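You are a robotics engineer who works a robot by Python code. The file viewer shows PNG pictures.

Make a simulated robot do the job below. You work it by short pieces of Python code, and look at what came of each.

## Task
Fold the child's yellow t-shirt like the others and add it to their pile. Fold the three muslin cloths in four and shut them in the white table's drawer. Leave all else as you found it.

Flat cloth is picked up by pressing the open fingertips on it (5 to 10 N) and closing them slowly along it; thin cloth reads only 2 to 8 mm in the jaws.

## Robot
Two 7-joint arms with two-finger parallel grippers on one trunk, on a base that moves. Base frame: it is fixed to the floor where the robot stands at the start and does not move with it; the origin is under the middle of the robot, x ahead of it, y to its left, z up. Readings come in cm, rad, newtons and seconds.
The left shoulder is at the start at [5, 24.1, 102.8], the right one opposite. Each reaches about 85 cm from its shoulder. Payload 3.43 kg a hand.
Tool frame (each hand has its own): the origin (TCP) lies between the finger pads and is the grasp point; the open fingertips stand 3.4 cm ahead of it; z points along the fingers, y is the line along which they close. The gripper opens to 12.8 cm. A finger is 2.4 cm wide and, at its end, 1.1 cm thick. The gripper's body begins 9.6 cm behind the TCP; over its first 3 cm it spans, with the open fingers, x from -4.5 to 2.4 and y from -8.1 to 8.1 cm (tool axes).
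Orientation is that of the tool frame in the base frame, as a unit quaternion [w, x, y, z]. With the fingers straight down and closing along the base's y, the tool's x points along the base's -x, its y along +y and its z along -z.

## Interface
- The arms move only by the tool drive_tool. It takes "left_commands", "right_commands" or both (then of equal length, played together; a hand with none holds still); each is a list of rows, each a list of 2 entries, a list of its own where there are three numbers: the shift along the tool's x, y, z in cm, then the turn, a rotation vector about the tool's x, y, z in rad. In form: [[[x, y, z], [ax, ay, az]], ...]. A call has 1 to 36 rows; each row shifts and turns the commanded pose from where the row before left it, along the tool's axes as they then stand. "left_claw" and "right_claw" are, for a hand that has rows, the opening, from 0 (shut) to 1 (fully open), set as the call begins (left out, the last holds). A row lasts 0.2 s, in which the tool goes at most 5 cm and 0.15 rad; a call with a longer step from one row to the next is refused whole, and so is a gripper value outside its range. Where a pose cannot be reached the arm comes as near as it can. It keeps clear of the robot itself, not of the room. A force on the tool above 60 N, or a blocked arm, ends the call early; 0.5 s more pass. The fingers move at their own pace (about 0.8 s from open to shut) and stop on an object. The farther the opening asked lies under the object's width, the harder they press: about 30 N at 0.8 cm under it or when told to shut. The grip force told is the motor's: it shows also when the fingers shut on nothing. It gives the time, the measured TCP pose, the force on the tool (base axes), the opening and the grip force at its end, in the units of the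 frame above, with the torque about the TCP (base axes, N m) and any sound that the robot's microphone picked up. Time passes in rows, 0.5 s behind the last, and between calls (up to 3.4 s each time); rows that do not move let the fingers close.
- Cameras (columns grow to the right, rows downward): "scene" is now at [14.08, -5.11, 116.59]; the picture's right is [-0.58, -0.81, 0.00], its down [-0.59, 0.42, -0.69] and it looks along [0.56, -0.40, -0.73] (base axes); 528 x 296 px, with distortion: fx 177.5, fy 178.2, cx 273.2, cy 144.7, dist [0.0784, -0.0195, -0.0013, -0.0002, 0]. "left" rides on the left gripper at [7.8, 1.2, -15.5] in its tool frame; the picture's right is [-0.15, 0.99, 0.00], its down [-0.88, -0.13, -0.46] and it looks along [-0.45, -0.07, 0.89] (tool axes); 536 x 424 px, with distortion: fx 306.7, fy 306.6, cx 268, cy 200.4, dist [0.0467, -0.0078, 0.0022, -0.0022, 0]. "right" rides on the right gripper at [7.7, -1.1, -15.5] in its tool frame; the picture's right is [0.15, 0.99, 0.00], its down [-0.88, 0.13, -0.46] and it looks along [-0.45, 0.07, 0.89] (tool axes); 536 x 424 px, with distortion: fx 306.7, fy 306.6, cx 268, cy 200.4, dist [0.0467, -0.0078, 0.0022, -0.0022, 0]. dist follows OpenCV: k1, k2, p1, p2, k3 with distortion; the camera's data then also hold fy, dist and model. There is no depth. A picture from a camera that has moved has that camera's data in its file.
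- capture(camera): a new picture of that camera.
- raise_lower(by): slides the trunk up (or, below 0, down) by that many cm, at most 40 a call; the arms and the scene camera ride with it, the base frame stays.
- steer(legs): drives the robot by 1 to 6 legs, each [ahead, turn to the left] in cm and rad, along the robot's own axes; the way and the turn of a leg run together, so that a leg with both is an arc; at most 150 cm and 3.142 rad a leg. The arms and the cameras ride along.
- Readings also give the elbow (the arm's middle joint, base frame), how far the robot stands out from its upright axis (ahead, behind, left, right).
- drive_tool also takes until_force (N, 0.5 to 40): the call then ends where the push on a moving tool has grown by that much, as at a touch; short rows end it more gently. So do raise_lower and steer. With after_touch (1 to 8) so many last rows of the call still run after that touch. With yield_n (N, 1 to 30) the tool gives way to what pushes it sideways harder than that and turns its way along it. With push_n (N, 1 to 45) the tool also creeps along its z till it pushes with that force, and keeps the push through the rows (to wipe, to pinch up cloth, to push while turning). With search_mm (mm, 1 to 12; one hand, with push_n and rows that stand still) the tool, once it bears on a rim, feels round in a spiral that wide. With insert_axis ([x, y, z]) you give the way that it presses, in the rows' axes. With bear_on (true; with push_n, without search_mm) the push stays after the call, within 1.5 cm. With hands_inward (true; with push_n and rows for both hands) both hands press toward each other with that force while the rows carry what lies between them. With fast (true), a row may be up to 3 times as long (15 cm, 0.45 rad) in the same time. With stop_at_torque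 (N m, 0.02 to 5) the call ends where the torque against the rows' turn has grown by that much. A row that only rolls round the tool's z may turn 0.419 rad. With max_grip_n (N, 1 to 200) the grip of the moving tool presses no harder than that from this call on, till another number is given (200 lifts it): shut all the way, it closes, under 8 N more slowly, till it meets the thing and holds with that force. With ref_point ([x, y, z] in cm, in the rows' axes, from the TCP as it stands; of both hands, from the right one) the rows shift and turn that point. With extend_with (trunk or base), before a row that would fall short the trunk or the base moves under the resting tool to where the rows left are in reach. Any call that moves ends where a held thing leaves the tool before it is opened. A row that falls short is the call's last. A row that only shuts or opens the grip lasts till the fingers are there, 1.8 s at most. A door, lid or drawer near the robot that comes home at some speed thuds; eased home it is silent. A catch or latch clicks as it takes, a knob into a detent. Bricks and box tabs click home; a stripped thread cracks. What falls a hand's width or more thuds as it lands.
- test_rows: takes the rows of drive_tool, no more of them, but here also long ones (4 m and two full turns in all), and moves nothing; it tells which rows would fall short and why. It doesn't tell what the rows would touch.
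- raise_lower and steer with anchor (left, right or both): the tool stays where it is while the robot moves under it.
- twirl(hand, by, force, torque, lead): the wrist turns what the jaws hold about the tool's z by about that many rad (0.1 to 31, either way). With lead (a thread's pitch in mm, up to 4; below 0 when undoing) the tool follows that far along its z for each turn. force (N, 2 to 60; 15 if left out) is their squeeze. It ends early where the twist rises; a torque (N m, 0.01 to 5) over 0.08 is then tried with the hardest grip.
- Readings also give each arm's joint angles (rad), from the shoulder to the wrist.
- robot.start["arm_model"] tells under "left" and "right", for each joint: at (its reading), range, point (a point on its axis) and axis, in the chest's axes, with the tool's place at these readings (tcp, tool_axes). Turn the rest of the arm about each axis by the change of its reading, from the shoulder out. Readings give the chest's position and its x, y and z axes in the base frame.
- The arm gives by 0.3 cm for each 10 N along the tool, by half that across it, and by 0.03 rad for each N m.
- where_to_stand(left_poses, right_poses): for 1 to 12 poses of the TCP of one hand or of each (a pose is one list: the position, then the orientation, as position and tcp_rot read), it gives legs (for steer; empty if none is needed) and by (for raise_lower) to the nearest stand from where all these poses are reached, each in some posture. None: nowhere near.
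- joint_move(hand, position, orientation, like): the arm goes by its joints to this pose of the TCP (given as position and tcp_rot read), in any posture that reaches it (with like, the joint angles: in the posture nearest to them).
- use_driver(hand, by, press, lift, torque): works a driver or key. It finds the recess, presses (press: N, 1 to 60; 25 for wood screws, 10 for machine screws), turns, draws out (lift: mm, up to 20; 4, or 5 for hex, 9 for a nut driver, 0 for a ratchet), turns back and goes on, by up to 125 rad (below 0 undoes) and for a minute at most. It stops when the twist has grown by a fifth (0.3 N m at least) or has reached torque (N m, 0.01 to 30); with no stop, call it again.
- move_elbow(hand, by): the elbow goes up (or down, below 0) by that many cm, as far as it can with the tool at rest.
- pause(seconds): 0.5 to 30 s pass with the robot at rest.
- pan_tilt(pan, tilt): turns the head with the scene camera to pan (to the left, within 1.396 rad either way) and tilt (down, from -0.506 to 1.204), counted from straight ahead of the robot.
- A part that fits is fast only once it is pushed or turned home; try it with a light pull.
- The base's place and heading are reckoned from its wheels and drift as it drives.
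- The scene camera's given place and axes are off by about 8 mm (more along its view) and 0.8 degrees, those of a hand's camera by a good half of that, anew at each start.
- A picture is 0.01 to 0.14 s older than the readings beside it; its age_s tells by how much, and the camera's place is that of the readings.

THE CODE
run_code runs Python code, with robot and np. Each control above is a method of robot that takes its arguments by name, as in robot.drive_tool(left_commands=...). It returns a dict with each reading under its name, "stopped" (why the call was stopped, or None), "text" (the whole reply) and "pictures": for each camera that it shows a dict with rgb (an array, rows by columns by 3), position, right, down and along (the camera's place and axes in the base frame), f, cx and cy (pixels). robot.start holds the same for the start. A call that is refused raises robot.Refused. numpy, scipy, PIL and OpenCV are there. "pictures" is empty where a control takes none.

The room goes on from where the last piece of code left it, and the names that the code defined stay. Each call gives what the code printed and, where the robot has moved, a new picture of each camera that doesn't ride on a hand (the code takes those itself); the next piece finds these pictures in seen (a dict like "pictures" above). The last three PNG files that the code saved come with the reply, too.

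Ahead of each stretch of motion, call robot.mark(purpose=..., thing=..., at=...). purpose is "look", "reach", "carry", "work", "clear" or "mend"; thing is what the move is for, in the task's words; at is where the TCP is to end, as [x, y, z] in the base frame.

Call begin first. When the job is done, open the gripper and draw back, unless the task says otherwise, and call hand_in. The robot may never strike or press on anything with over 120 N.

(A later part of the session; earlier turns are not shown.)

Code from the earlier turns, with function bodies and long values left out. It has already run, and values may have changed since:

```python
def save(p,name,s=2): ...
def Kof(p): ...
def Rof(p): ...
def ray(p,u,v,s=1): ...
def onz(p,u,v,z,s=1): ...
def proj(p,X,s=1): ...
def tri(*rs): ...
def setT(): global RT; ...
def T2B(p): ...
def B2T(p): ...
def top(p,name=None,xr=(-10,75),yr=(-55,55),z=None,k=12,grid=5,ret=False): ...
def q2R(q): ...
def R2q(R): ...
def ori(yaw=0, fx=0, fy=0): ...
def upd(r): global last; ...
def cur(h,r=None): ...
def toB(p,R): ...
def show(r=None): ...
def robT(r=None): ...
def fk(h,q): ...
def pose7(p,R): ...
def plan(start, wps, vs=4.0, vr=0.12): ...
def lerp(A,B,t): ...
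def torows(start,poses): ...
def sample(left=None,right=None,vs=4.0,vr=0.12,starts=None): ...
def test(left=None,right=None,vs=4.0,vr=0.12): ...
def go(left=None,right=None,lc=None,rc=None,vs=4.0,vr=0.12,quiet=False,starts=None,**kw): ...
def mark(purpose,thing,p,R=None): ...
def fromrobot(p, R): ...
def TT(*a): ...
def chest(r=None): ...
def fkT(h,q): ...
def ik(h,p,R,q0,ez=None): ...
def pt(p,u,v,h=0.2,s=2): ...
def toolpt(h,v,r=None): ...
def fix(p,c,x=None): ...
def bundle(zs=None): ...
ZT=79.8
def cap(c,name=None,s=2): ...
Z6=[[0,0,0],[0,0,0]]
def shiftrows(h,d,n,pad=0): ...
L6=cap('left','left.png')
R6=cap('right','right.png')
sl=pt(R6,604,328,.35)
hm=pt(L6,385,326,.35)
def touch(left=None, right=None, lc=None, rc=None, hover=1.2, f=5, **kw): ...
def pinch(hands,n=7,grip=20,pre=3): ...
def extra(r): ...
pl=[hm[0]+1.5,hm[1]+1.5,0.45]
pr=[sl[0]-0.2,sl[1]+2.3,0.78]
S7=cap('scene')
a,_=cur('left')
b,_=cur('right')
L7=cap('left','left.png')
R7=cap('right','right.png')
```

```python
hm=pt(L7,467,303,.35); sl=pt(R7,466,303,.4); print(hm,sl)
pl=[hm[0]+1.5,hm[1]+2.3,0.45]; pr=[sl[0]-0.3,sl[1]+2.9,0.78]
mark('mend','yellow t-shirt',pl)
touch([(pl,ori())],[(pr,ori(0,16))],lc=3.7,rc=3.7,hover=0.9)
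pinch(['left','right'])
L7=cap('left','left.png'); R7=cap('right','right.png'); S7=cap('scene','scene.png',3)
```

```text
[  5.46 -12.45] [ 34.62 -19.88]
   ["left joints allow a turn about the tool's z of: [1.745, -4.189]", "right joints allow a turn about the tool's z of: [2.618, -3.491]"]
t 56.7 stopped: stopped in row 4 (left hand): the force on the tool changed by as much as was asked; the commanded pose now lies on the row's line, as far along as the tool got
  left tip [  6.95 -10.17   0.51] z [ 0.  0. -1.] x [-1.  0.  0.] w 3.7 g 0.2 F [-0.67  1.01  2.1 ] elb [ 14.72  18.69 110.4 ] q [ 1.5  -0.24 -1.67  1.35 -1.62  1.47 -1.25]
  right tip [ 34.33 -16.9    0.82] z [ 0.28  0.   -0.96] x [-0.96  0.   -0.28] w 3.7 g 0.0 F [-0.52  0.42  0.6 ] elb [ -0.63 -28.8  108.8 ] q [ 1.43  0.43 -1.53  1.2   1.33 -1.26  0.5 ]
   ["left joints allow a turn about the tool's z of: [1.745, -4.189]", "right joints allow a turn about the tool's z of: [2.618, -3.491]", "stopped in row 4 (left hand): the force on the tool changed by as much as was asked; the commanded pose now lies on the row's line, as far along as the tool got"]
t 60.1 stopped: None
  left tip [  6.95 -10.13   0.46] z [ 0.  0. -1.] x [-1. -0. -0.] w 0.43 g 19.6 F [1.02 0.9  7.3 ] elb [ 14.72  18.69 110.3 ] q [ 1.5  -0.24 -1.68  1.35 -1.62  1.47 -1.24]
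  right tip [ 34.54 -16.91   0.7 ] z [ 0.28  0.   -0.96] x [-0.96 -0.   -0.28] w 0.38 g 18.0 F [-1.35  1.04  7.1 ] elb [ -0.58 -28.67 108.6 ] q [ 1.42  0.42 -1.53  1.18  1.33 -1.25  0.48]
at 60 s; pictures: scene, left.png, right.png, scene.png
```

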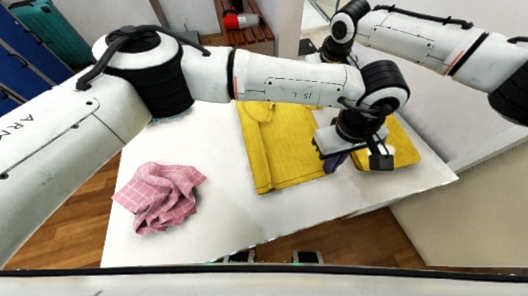

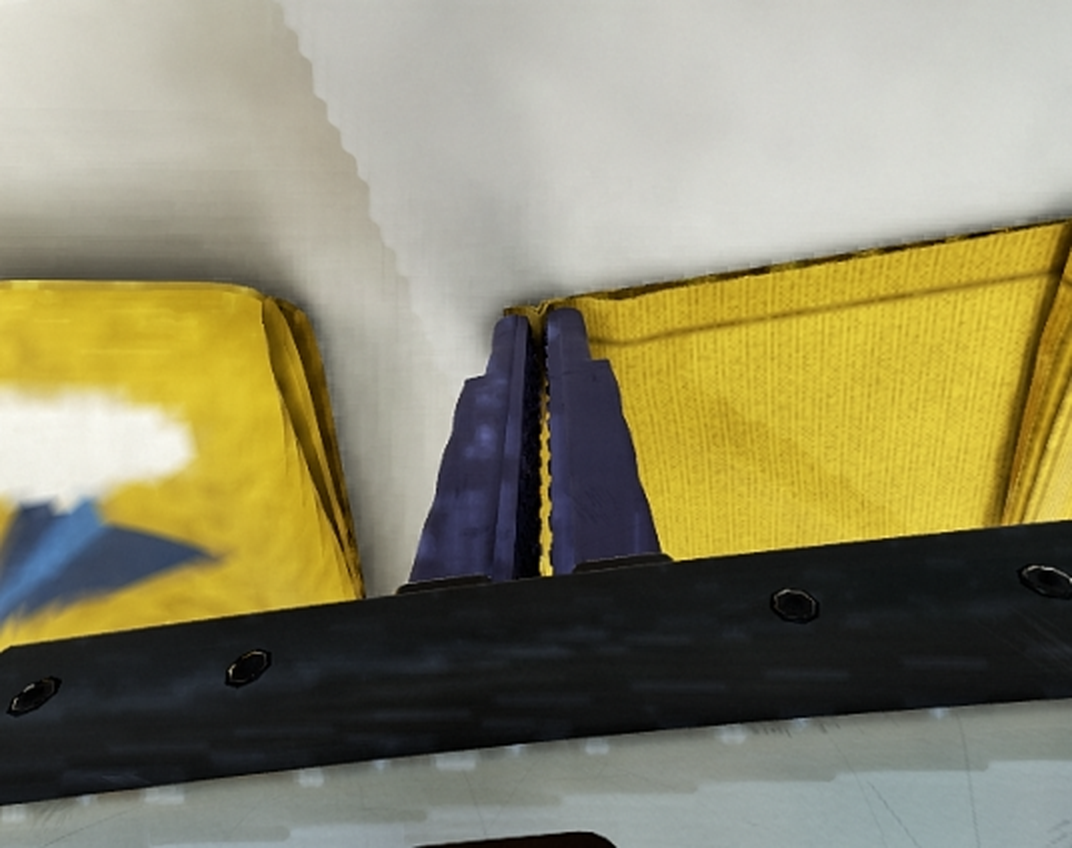

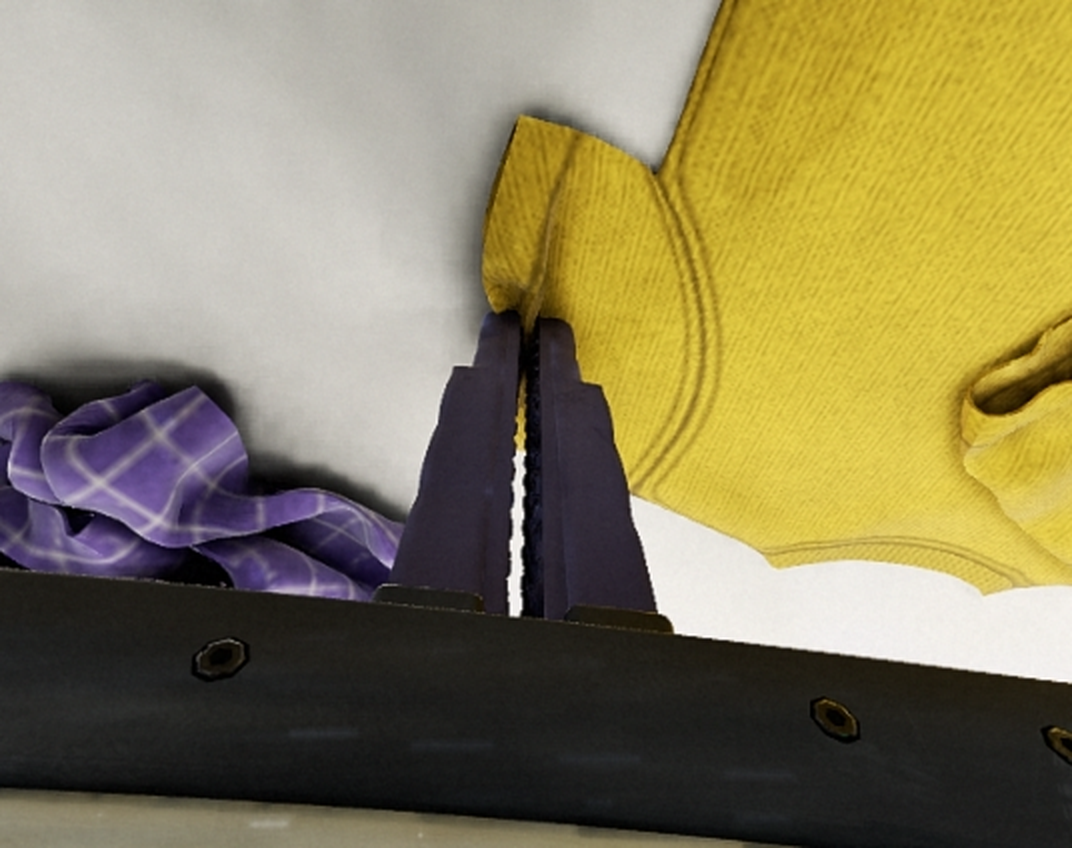

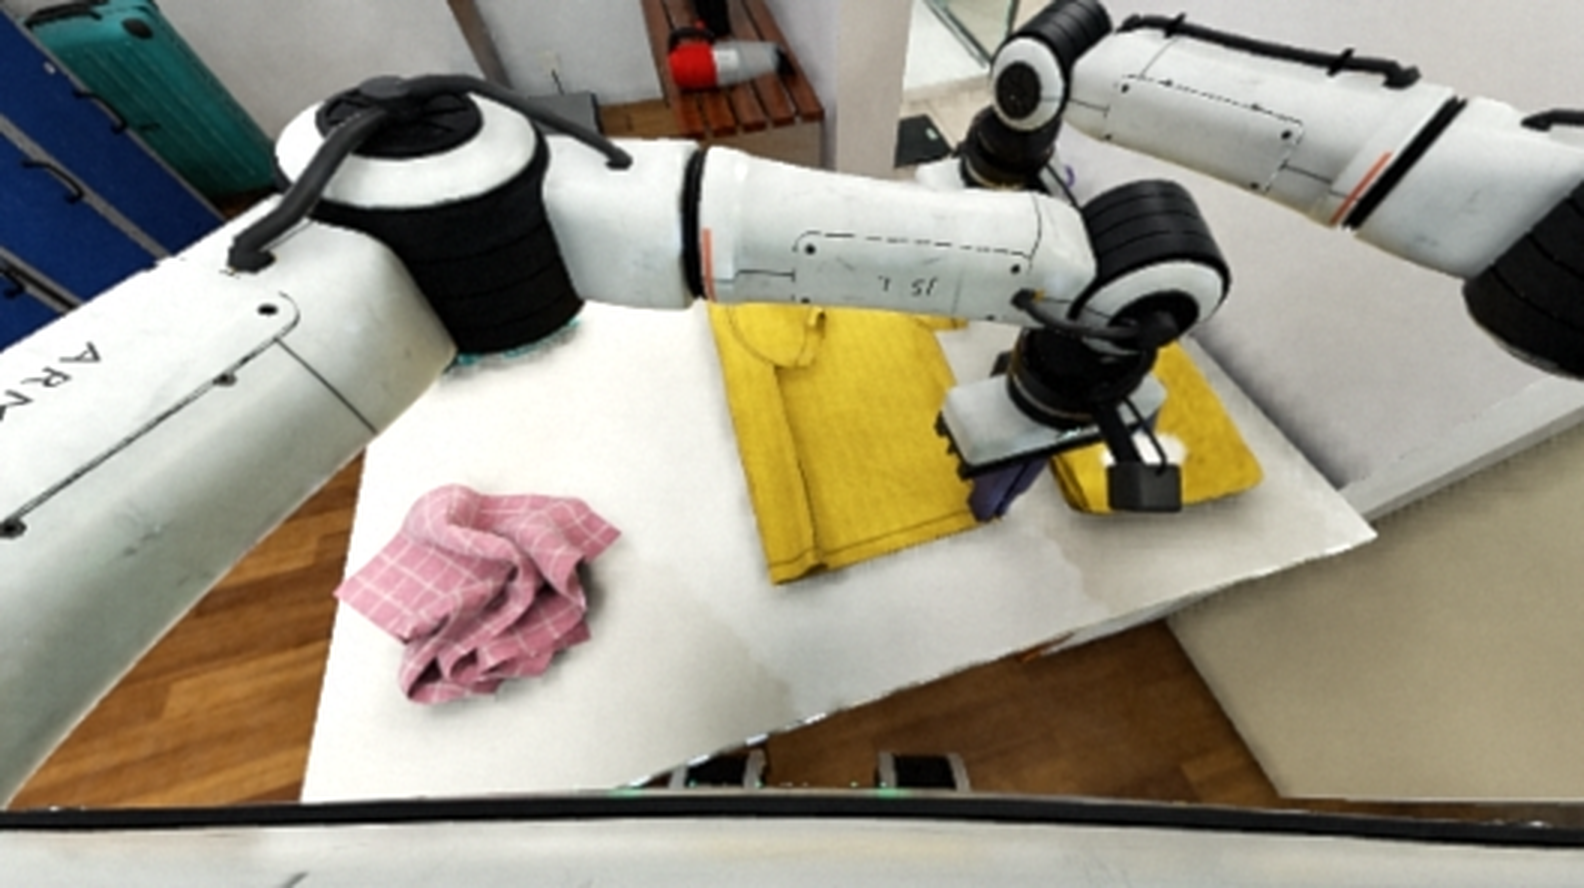

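```python
a=pt(S7,773,584,.7,3); b=pt(S7,708,305,.7,3); print(a,b,pt(R7,772,568,.35),pt(R7,988,593,.35))
mark('work','yellow t-shirt',[6.9,-5.3,2])
lw=[([6.95,-10,2.3],ori(0,0,-6)),([6.95,-8.8,3.4],ori(0,0,-18)),([6.95,-7,3.2],ori(0,0,-32)),([6.95,-5.3,2.4],ori(0,0,-42))]
rw=[([34.5,-15.5,4.5],ori(0,16,-3)),([34.5,-10,8],ori(0,17,-12)),([34.5,-3.5,7],ori(0,19,-20)),([34.5,1.3,3.4],ori(0,20,-25))]
t=test(lw,rw)
if 'every row' in t['text']:
    go(lw,rw,vs=2.0)
    L6=cap('left','left.png'); R6=cap('right','right.png'); S5=cap('scene','scene.png',3)
```

```text
[ 5.47 10.24] [39.39  9.51] [45.22 -4.11] [44.99  5.92]
7 rows: every row is in reach
t 63.2 stopped: None
  left tip [ 6.99 -5.29  2.17] z [-0.01 -0.67 -0.74] x [-1.    0.    0.01] w 0.41 g 19.4 F [ 0.15  1.38 -0.3 ] elb [ 18.78  40.37 104.2 ] q [ 1.27  0.48 -1.69  2.19 -2.33  0.88 -0.96]
  right tip [34.46  1.2   2.88] z [ 0.33 -0.42 -0.85] x [-0.94 -0.07 -0.33] w 0.37 g 18.7 F [-0.47 -0.65 -1.  ] elb [  6.09  -9.87 110.3 ] q [ 1.5  -0.23 -1.74  0.98  1.05 -1.57  0.97]
   ["left joints allow a turn about the tool's z of: [3.142, -4.538]", "right joints allow a turn about the tool's z of: [2.269, -4.014]"]
at 63 s; pictures: scene, left.png, right.png, scene.png
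```

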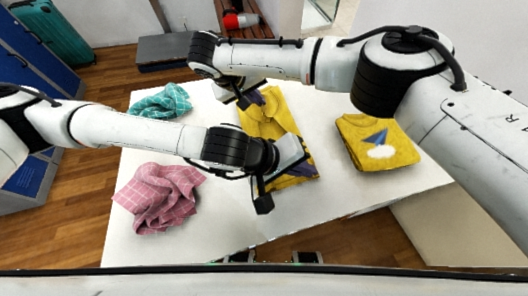

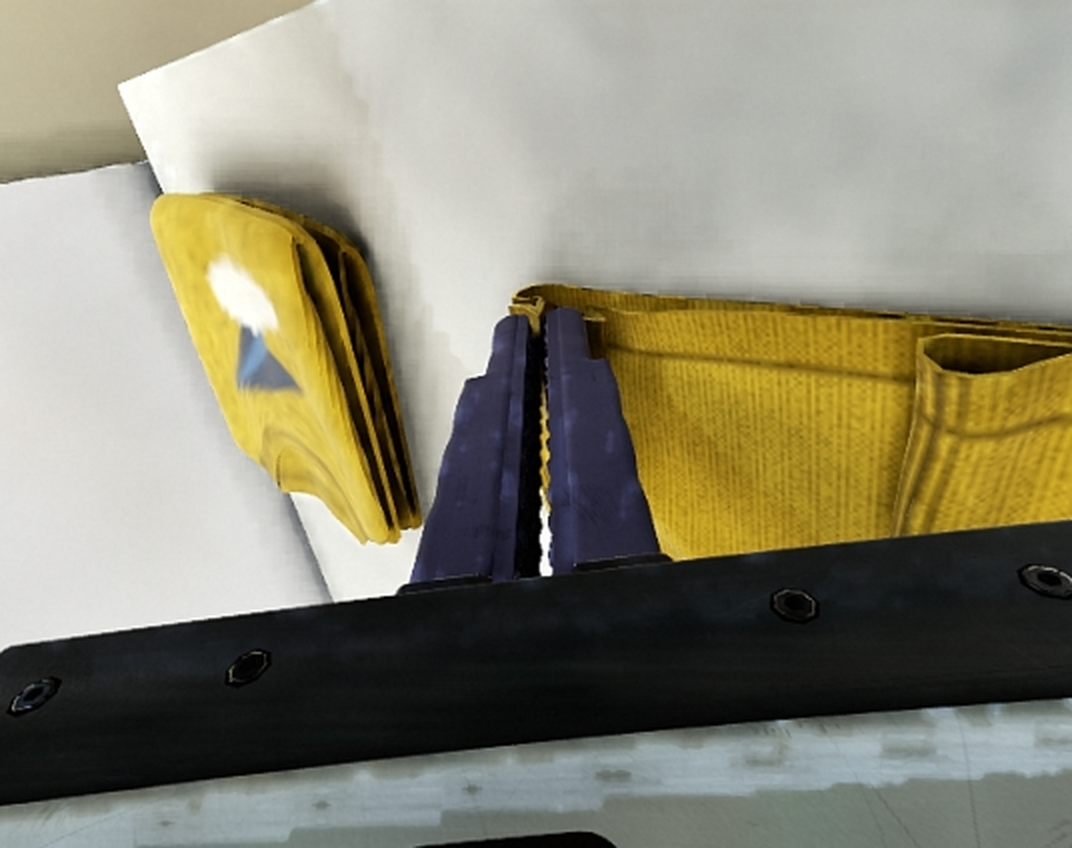

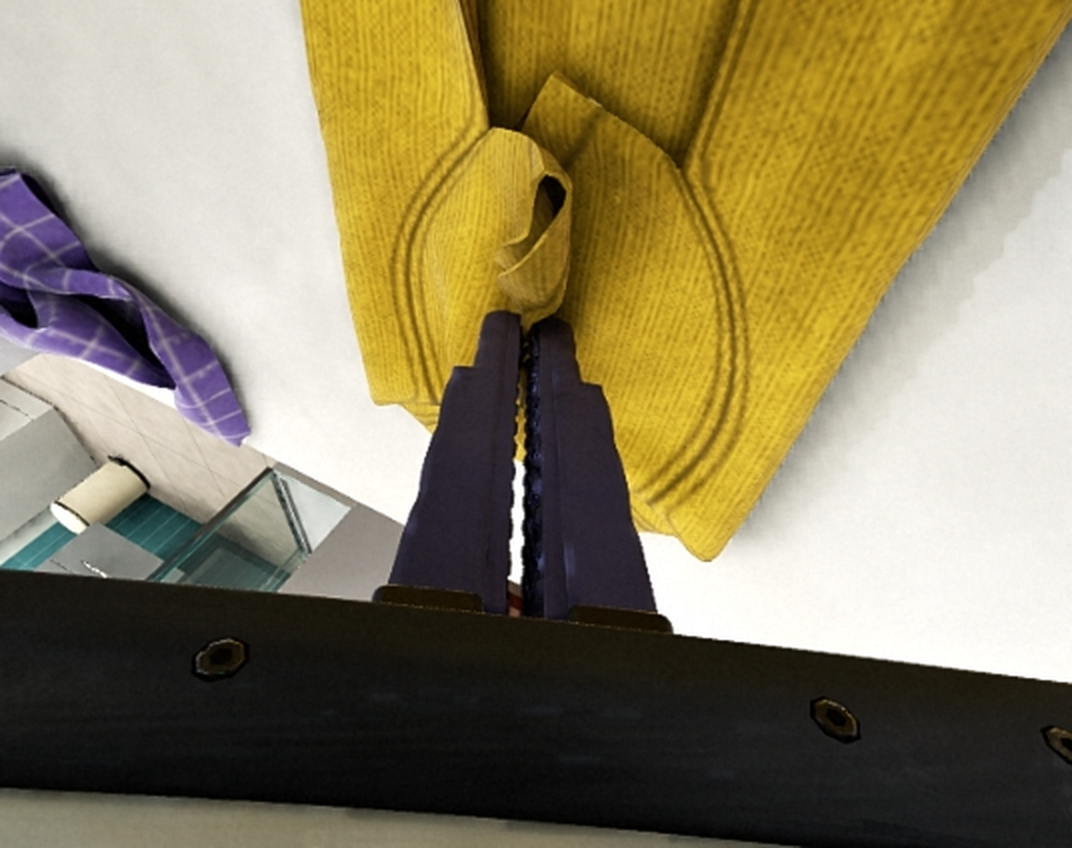

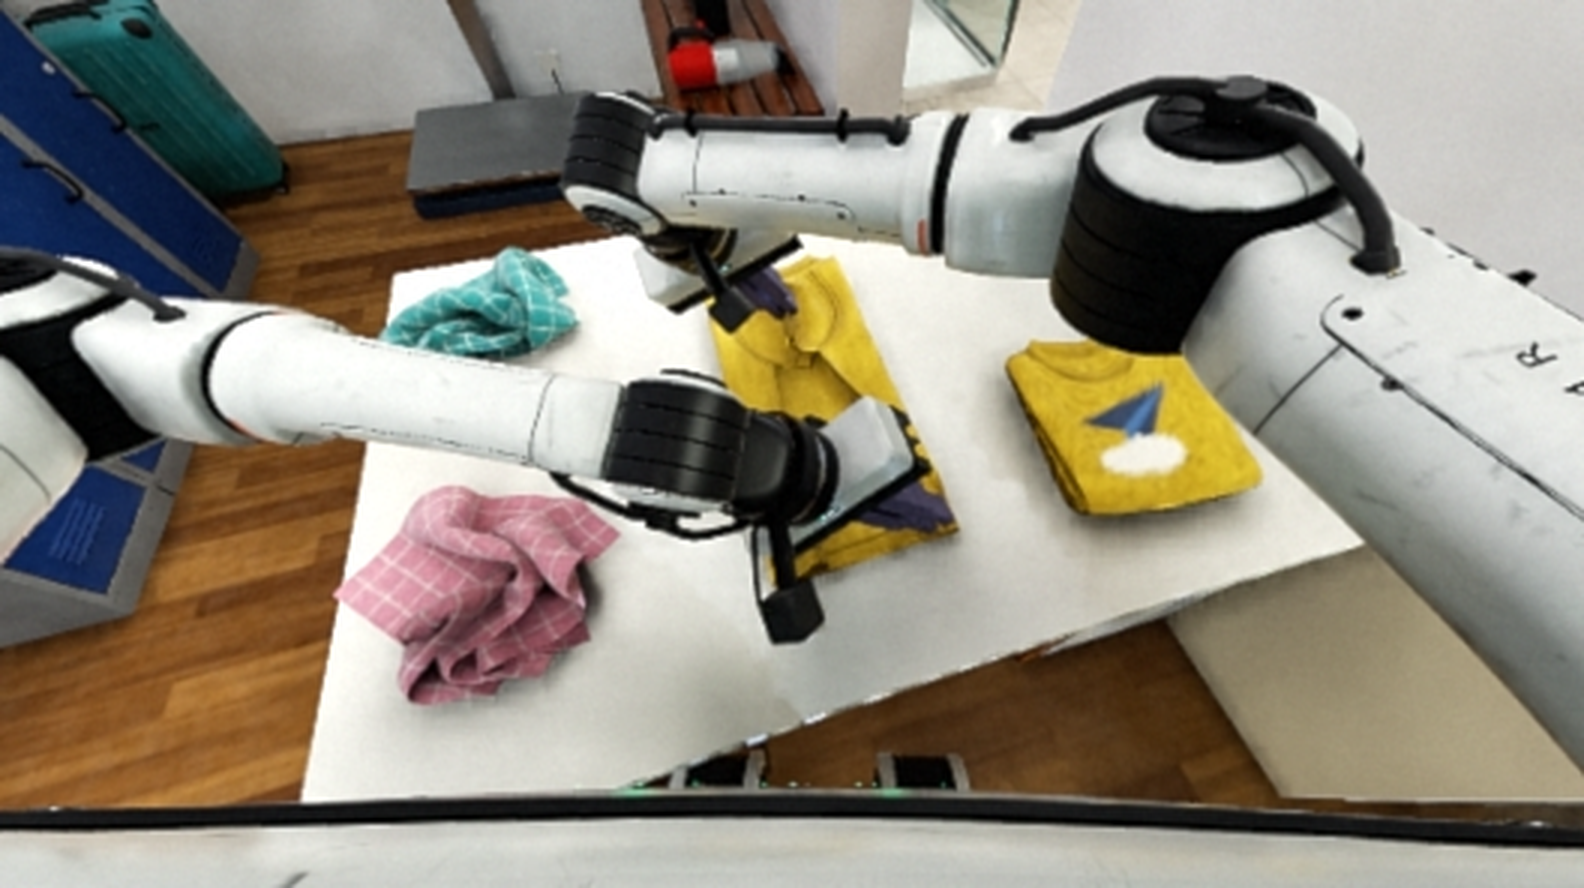

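```python
print(pt(S5,958,530,1,3),pt(S5,833,258,.8,3),pt(R6,375,403,.8),pt(R6,300,0,.8),pt(R6,712,560,.8),pt(R6,1072,15,.8),pt(L6,512,300,1.2))
```

```text
[ 5.35 -6.52] [42.86 -6.86] [43.56 -7.47] [26.95 -7.5 ] [43.64  9.4 ] [24.13 10.13] [ 5.91 -7.46]
at 63 s; pictures: none, as the robot has not moved
```

```python
mark('clear','yellow t-shirt',[10,14,12])
r=upd(robot.drive_tool(left_commands=[Z6],right_commands=[Z6],left_claw=1.8/12.8,right_claw=1.8/12.8))
lw=[([7,-4.5,2.2],ori(0,0,-40)),([7,-2,2.3],ori(0,0,-30)),([7.5,1,6],ori(0,0,-25)),([9,7,13],ori(45,0,-18)),([10,10,14],ori(90,0,-15))]
rw=[([34.5,2,3.0],ori(0,20,-23)),([34.5,5,3.0],ori(0,20,-14)),([33,5,8],ori(0,18,-5)),([24,-6,14],ori(45,8,8)),([14,-12,15],ori(90,0,15))]
t=test(lw,rw)
if 'every row' in t['text']:
    go(lw,rw,vs=3.0)
    mark('reach','yellow t-shirt',[7.7,8,0])
    r=upd(robot.steer(legs=[[0,0.19]])); print(robT()); show()
    L6=cap('left','left.png'); R6=cap('right','right.png'); S5=cap('scene','scene.png',3)
```

```text
17 rows: every row is in reach
t 68.0 stopped: None
  left tip [10.03  9.99 13.97] z [-0.01 -0.26 -0.97] x [ 0.   -0.97  0.26] w 1.81 g 0.0 F [-0.17 -2.05 -0.4 ] elb [ 18.6   45.66 116.9 ] q [ 1.72  0.66 -1.45  2.27 -1.42  1.41  0.35]
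  right tip [ 14.01 -11.94  15.07] z [ 0.01  0.26 -0.97] x [ 0.01 -0.97 -0.26] w 1.77 g 0.1 F [-0.32 -1.24 -0.8 ] elb [ -8.91 -36.47 112.1 ] q [ 1.51  0.79 -1.23  1.82  1.8  -1.69 -0.81]
   ["left joints allow a turn about the tool's z of: [3.316, -2.618]", "right joints allow a turn about the tool's z of: [3.84, -2.094]"]
(array([-22.88,  14.98]), -0.11100000000000004, 112.82)
t 69.4 stopped: None
  left tip [10.36 16.28 13.96] z [ 0.04 -0.25 -0.97] x [ 0.18 -0.95  0.25] w 1.81 g 0.2 F [ 0.55 -0.74  1.3 ] elb [ 11.95  52.87 116.9 ] q [ 1.72  0.66 -1.45  2.27 -1.42  1.41  0.35]
  right tip [18.44 -4.56 15.05] z [-0.05  0.25 -0.97] x [ 0.19 -0.95 -0.26] w 1.77 g 0.1 F [-0.17 -0.84 -0.5 ] elb [  0.54 -32.87 112.1 ] q [ 1.51  0.79 -1.23  1.81  1.8  -1.69 -0.81]
at 69 s; pictures: scene, left.png, right.png, scene.png
```

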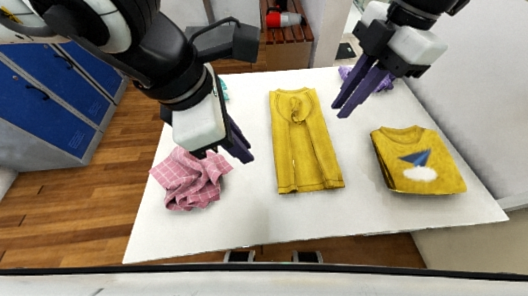

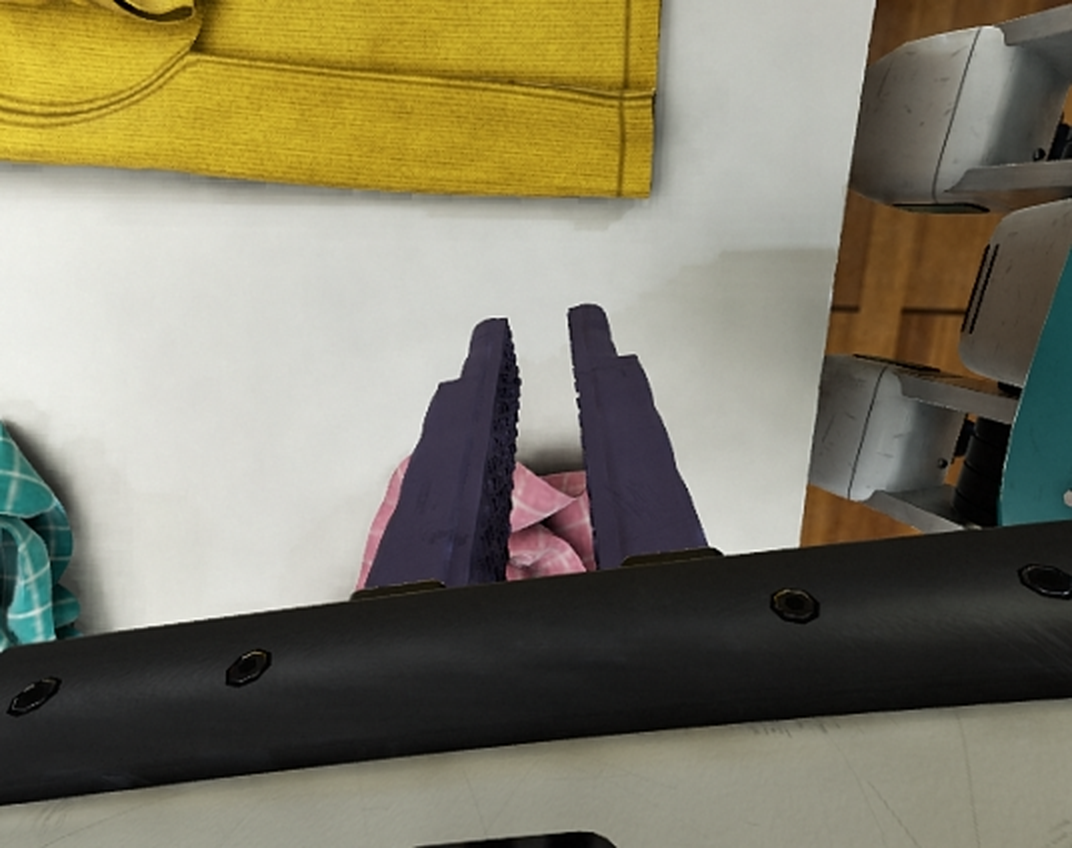

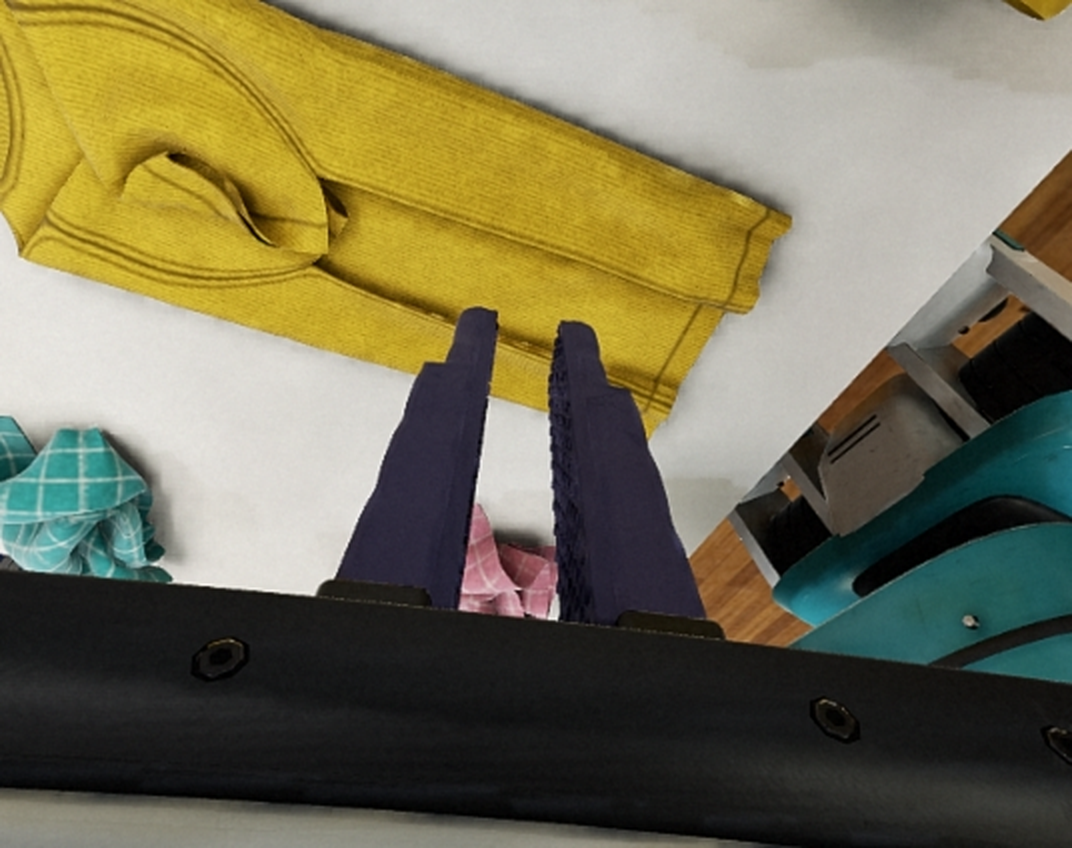

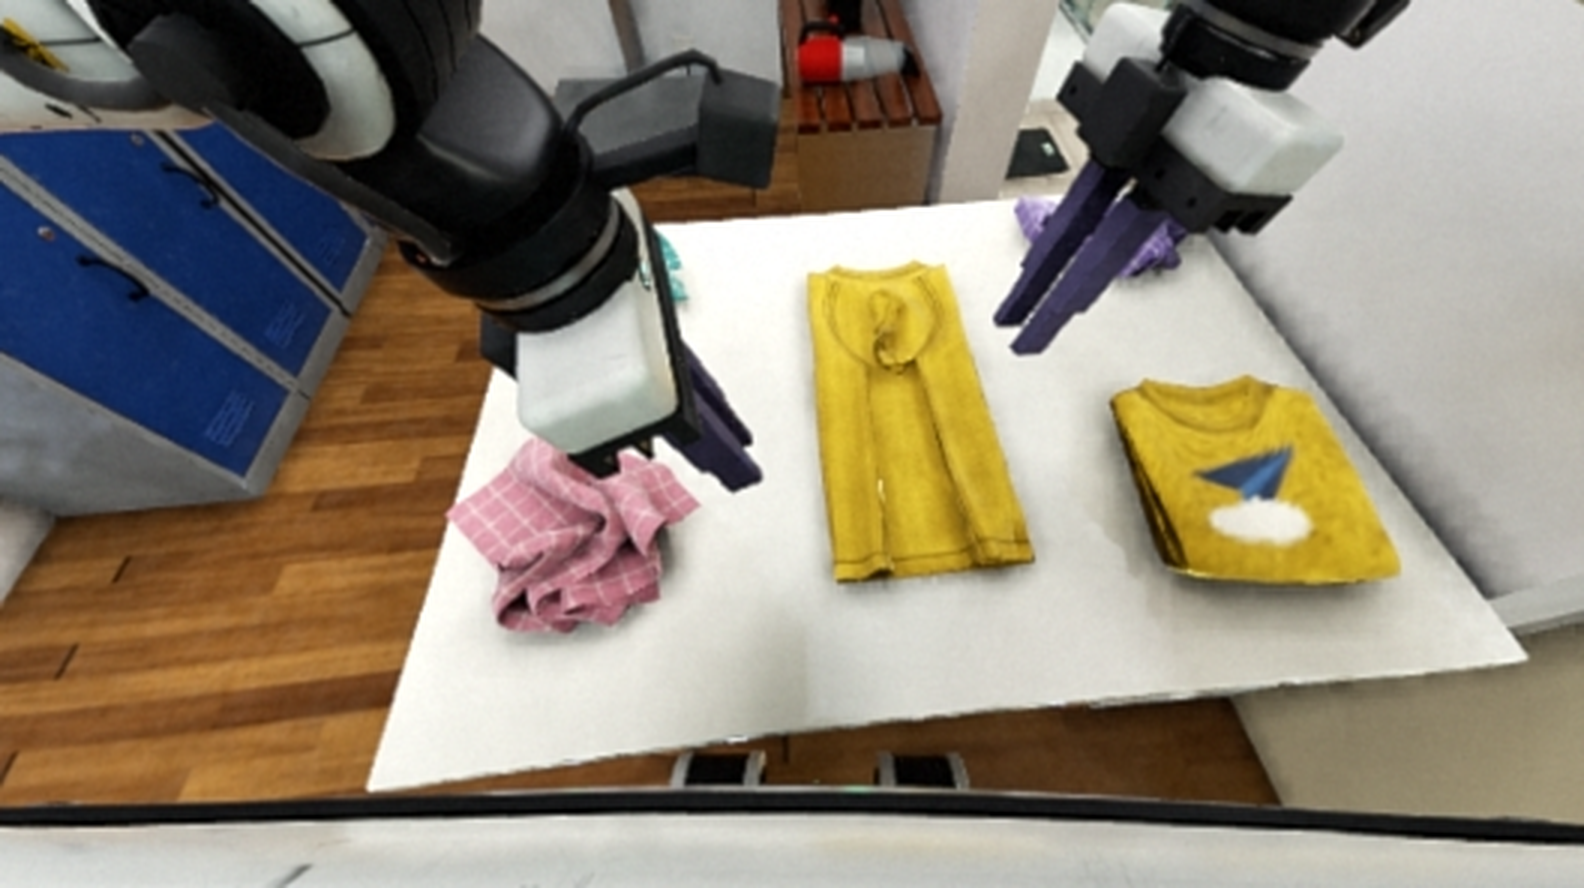

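```python
top(S5,'top.png',xr=(-8,60),yr=(-45,48),z=ZT+.7)
print(pt(L6,650,197,.8),pt(R6,792,218,.8),pt(S5,836,581,.8,3),pt(S5,1034,561,.8,3),pt(S5,808,274,.7,3),pt(S5,945,265,.7,3),pt(S5,832,265,.4,3),pt(S5,916,260,.4,3))
OL=lambda fx=0:ori(90,fx,-16); OR=lambda fx=0:ori(90,fx,16)
for fx in (0,8):
  test([([8,8.3,6],OL()),([8,8.3,1],OL()),([12,8.3,10],OL()),([25,8.3,15],OL()),([36,8.3,10],OL(fx)),([41,8.3,3],OL(fx))],[([8,-5,6],OR()),([8,-5,1],OR()),([12,-5,10],OR()),([25,-5,15],OR()),([36,-5,10],OR(fx+6)),([41,-5,3],OR(fx+6))])
```

```text
[5.47 9.95] [ 5.69 -6.66] [ 5.53 10.36] [ 5.59 -6.52] [43.31  9.27] [42.97 -7.53] [44.93  6.15] [44.64 -4.33]
16 rows: every row is in reach
16 rows: every row is in reach
at 69 s; pictures: scene, top.png
```

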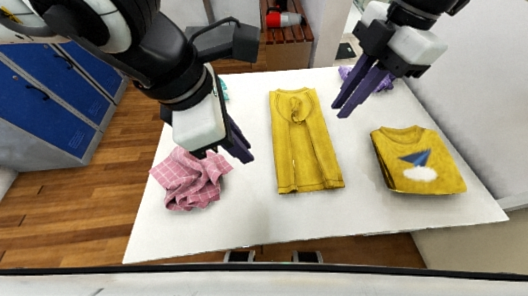

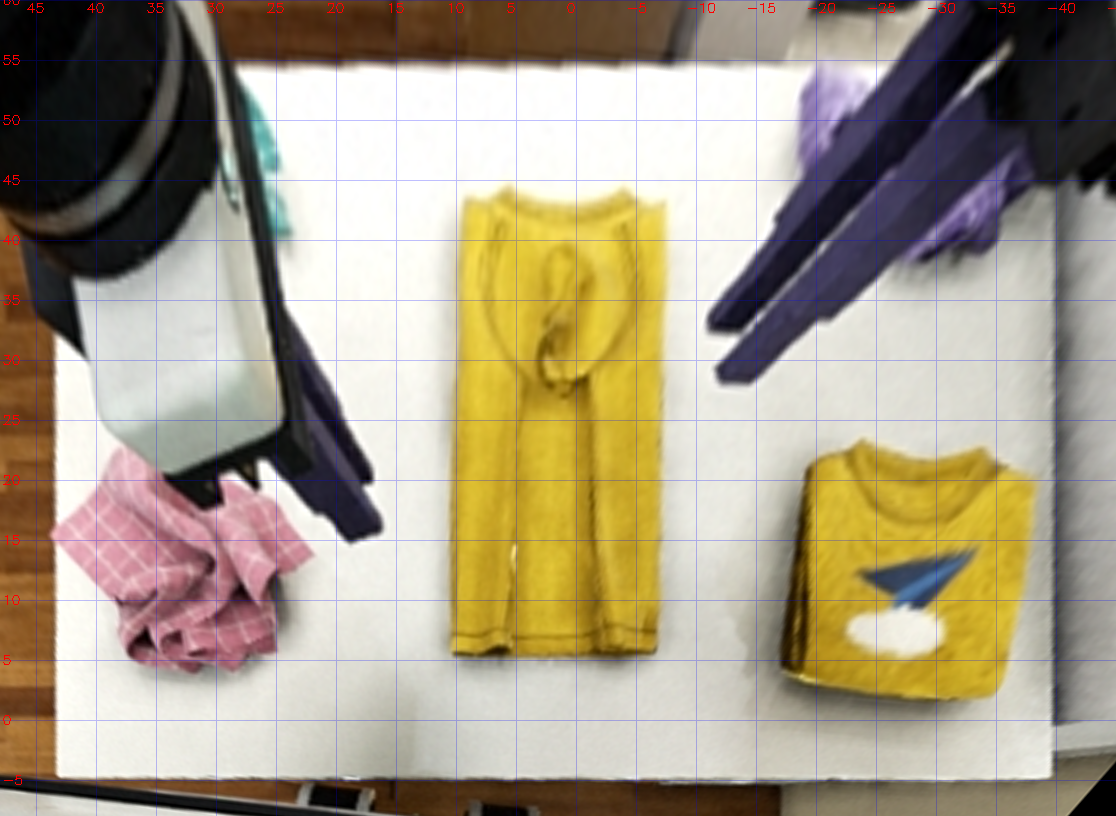

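```python
pl=[8.1,7.4,1.15]; pr=[8.1,-3.9,1.15]
mark('reach','yellow t-shirt',pl,OL())
touch([([8.3,8.5,7],OL()),(pl,OL())],[([9,-4.3,7],OR()),(pr,OR())],lc=4.2,rc=4.2,hover=1.2)
mark('work','yellow t-shirt',pl,OL())
pinch(['left','right'],pre=4)
L7=cap('left','left.png'); R7=cap('right','right.png'); S7=cap('scene','scene.png',3)
```

```text
["left joints allow a turn about the tool's z of: [3.316, -2.967]", "right joints allow a turn about the tool's z of: [3.491, -2.443]"]
t 72.6 stopped: stopped in row 5 (left hand): the force on the tool changed by as much as was asked; the commanded pose now lies on the row's line, as far along as the tool got
  left tip [8.1  7.39 1.02] z [-0.01 -0.27 -0.96] x [ 0.   -0.96  0.27] w 4.21 g 0.1 F [0.24 0.44 1.6 ] elb [ 15.25  43.82 109.7 ] q [ 1.47  0.35 -1.7   2.11 -1.82  1.22  0.32]
  right tip [ 8.16 -3.86  1.  ] z [ 0.01  0.27 -0.96] x [-0.   -0.96 -0.27] w 4.17 g 0.5 F [-0.61 -0.6   1.6 ] elb [ -7.02 -37.28 107.  ] q [ 1.19  1.05 -1.39  2.29  1.45 -1.33 -0.47]
   ["left joints allow a turn about the tool's z of: [3.316, -2.967]", "right joints allow a turn about the tool's z of: [3.491, -2.443]", "stopped in row 5 (left hand): the force on the tool changed by as much as was asked; the commanded pose now lies on the row's line, as far along as the tool got"]
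t 75.8 stopped: None
  left tip [8.09 7.28 0.95] z [-0.   -0.28 -0.96] x [-0.   -0.96  0.28] w 0.6 g 24.9 F [0.69 0.42 7.  ] elb [ 15.21  43.92 109.6 ] q [ 1.46  0.36 -1.7   2.11 -1.83  1.21  0.32]
  right tip [ 8.22 -3.8   0.91] z [ 0.01  0.28 -0.96] x [-0.   -0.96 -0.28] w 0.83 g 19.2 F [ 0.4  -0.15  6.6 ] elb [ -7.11 -37.31 106.9 ] q [ 1.18  1.05 -1.39  2.29  1.45 -1.32 -0.47]
at 76 s; pictures: scene, left.png, right.png, scene.png
```

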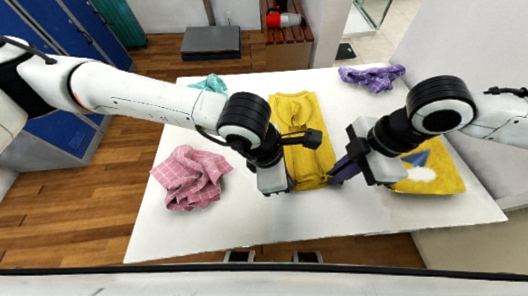

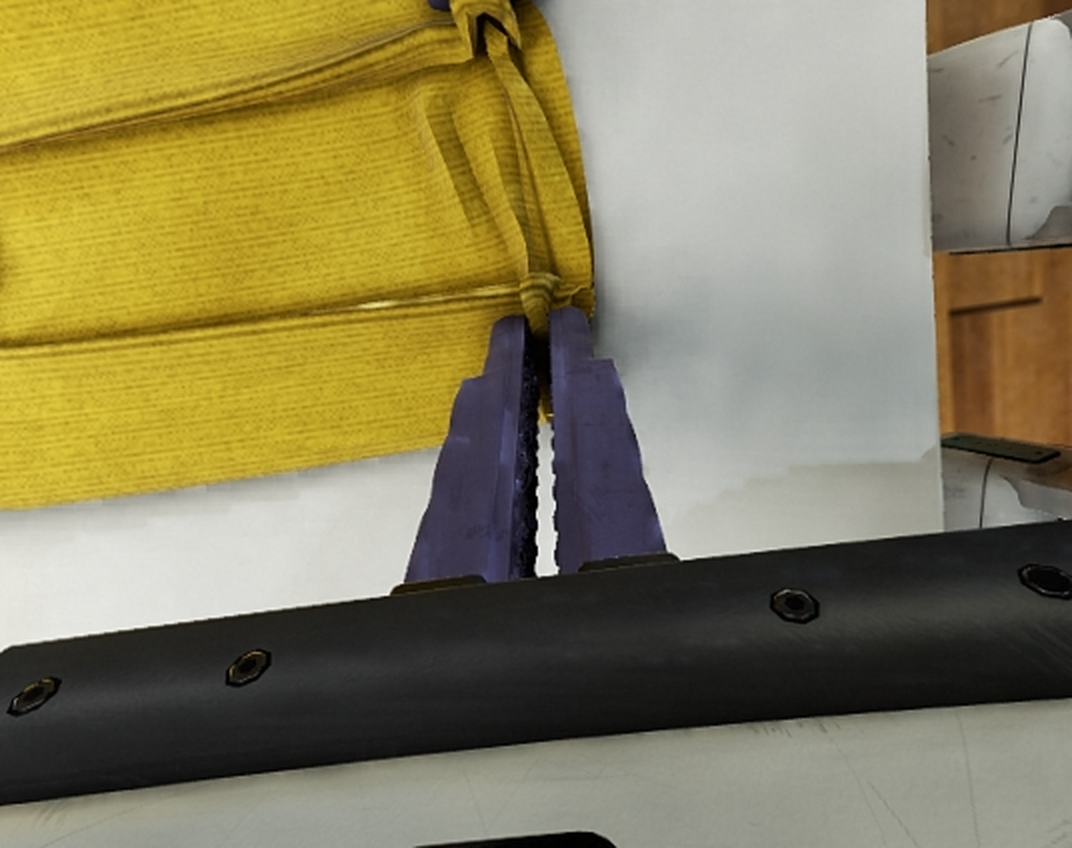

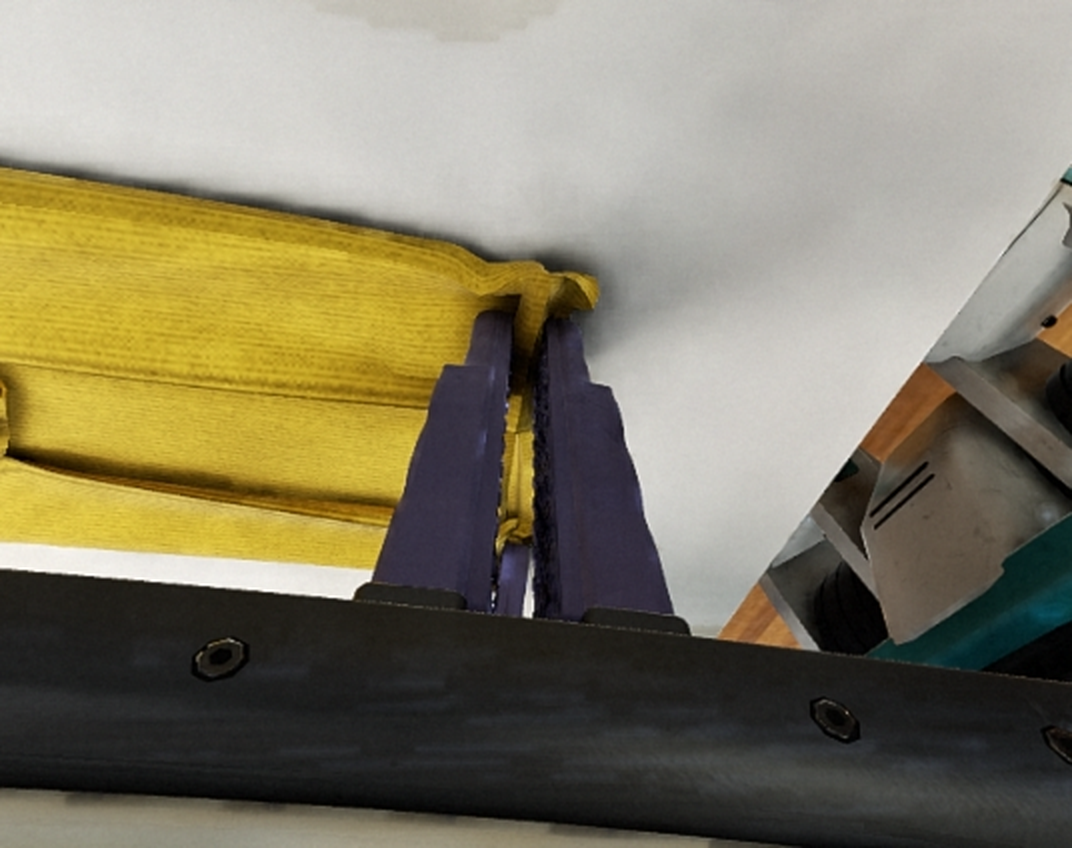

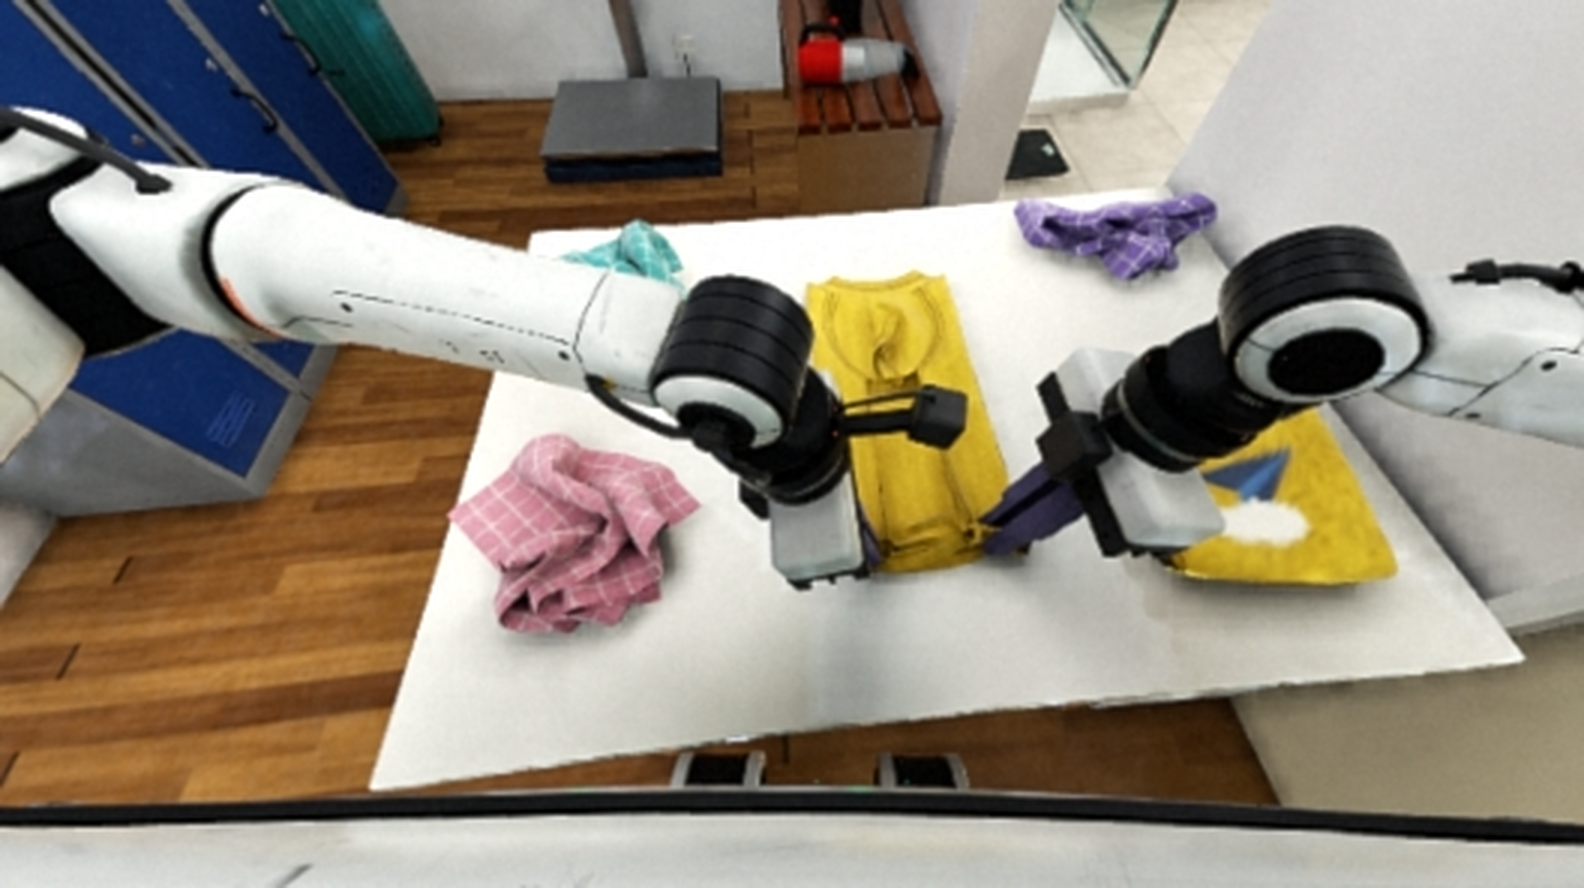

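```python
print(pt(S7,807,284,.7,3),pt(S7,945,276,.7,3))
mark('work','yellow t-shirt',[36.8,6.7,3.2],OL())
xs=[(9,4),(12.5,9.5),(18,12.5),(25,13),(31,10.5),(35,6.5),(36.8,3.4)]
lw=[([x,7.3-0.7*i/6,z],OL(-12*i/6)) for i,(x,z) in enumerate(xs)]
rw=[([x,-3.8-0.7*i/6,z],OR(-0*i/6)) for i,(x,z) in enumerate(xs)]
t=test(lw,rw)
if 'every row' in t['text']:
    go(lw,rw,vs=2.5)
    L6=cap('left','left.png'); R6=cap('right','right.png'); S5=cap('scene','scene.png',3)
```

```text
[41.87  9.56] [41.35 -7.2 ]
10 rows: left hand would fall short: row 10 (row 10: joint 4 at its end (1 is at the shoulder); short by 1.8 cm and 0.017 rad; no clear posture reaches the last pose from here; it does with the base 10.0 cm ahead and 0.0 to the left; it does with the tool turned by [-0.192, -0.471, 0.14] rad about the base axes; with extend_with the robot looks for a place from which the rows are in reach)
at 76 s; pictures: scene
```

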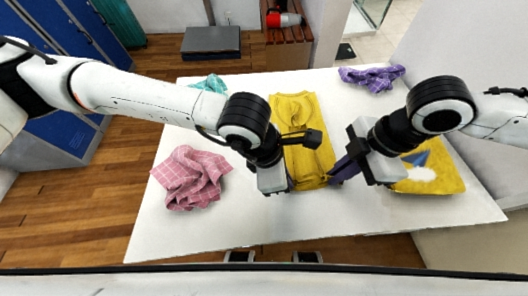

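```python
xs=[(9,4),(12.5,9.5),(18,12.5),(25,13),(31,10.5),(35,6.5),(37,3.4)]
lw=[([x,7.3-0.7*i/6,z],OL(-4*i/6)) for i,(x,z) in enumerate(xs)]
rw=[([x,-3.8-0.7*i/6,z],OR(-2*i/6)) for i,(x,z) in enumerate(xs)]
t=test(lw,rw)
if 'every row' in t['text']:
    go(lw,rw,vs=2.5)
    L6=cap('left','left.png'); R6=cap('right','right.png'); S5=cap('scene','scene.png',3)
```

```text
10 rows: every row is in reach
t 79.6 stopped: None
  left tip [36.99  6.61  3.11] z [-0.07 -0.27 -0.96] x [ 0.01 -0.96  0.27] w 0.62 g 18.9 F [-0.74 -1.76  1.5 ] elb [ 15.38  32.59 109.9 ] q [ 1.48 -0.01 -1.49  0.62 -1.44  1.41 -0.86]
  right tip [36.91 -4.48  3.04] z [-0.04  0.28 -0.96] x [-0.01 -0.96 -0.28] w 0.82 g 18.2 F [ 0.62 -0.16  0.4 ] elb [  8.96 -19.66 108.4 ] q [ 1.42  0.28 -1.32  0.73  1.59 -1.55 -1.25]
   ["left joints allow a turn about the tool's z of: [2.094, -3.84]", "right joints allow a turn about the tool's z of: [4.189, -1.745]"]
at 80 s; pictures: scene, left.png, right.png, scene.png
```

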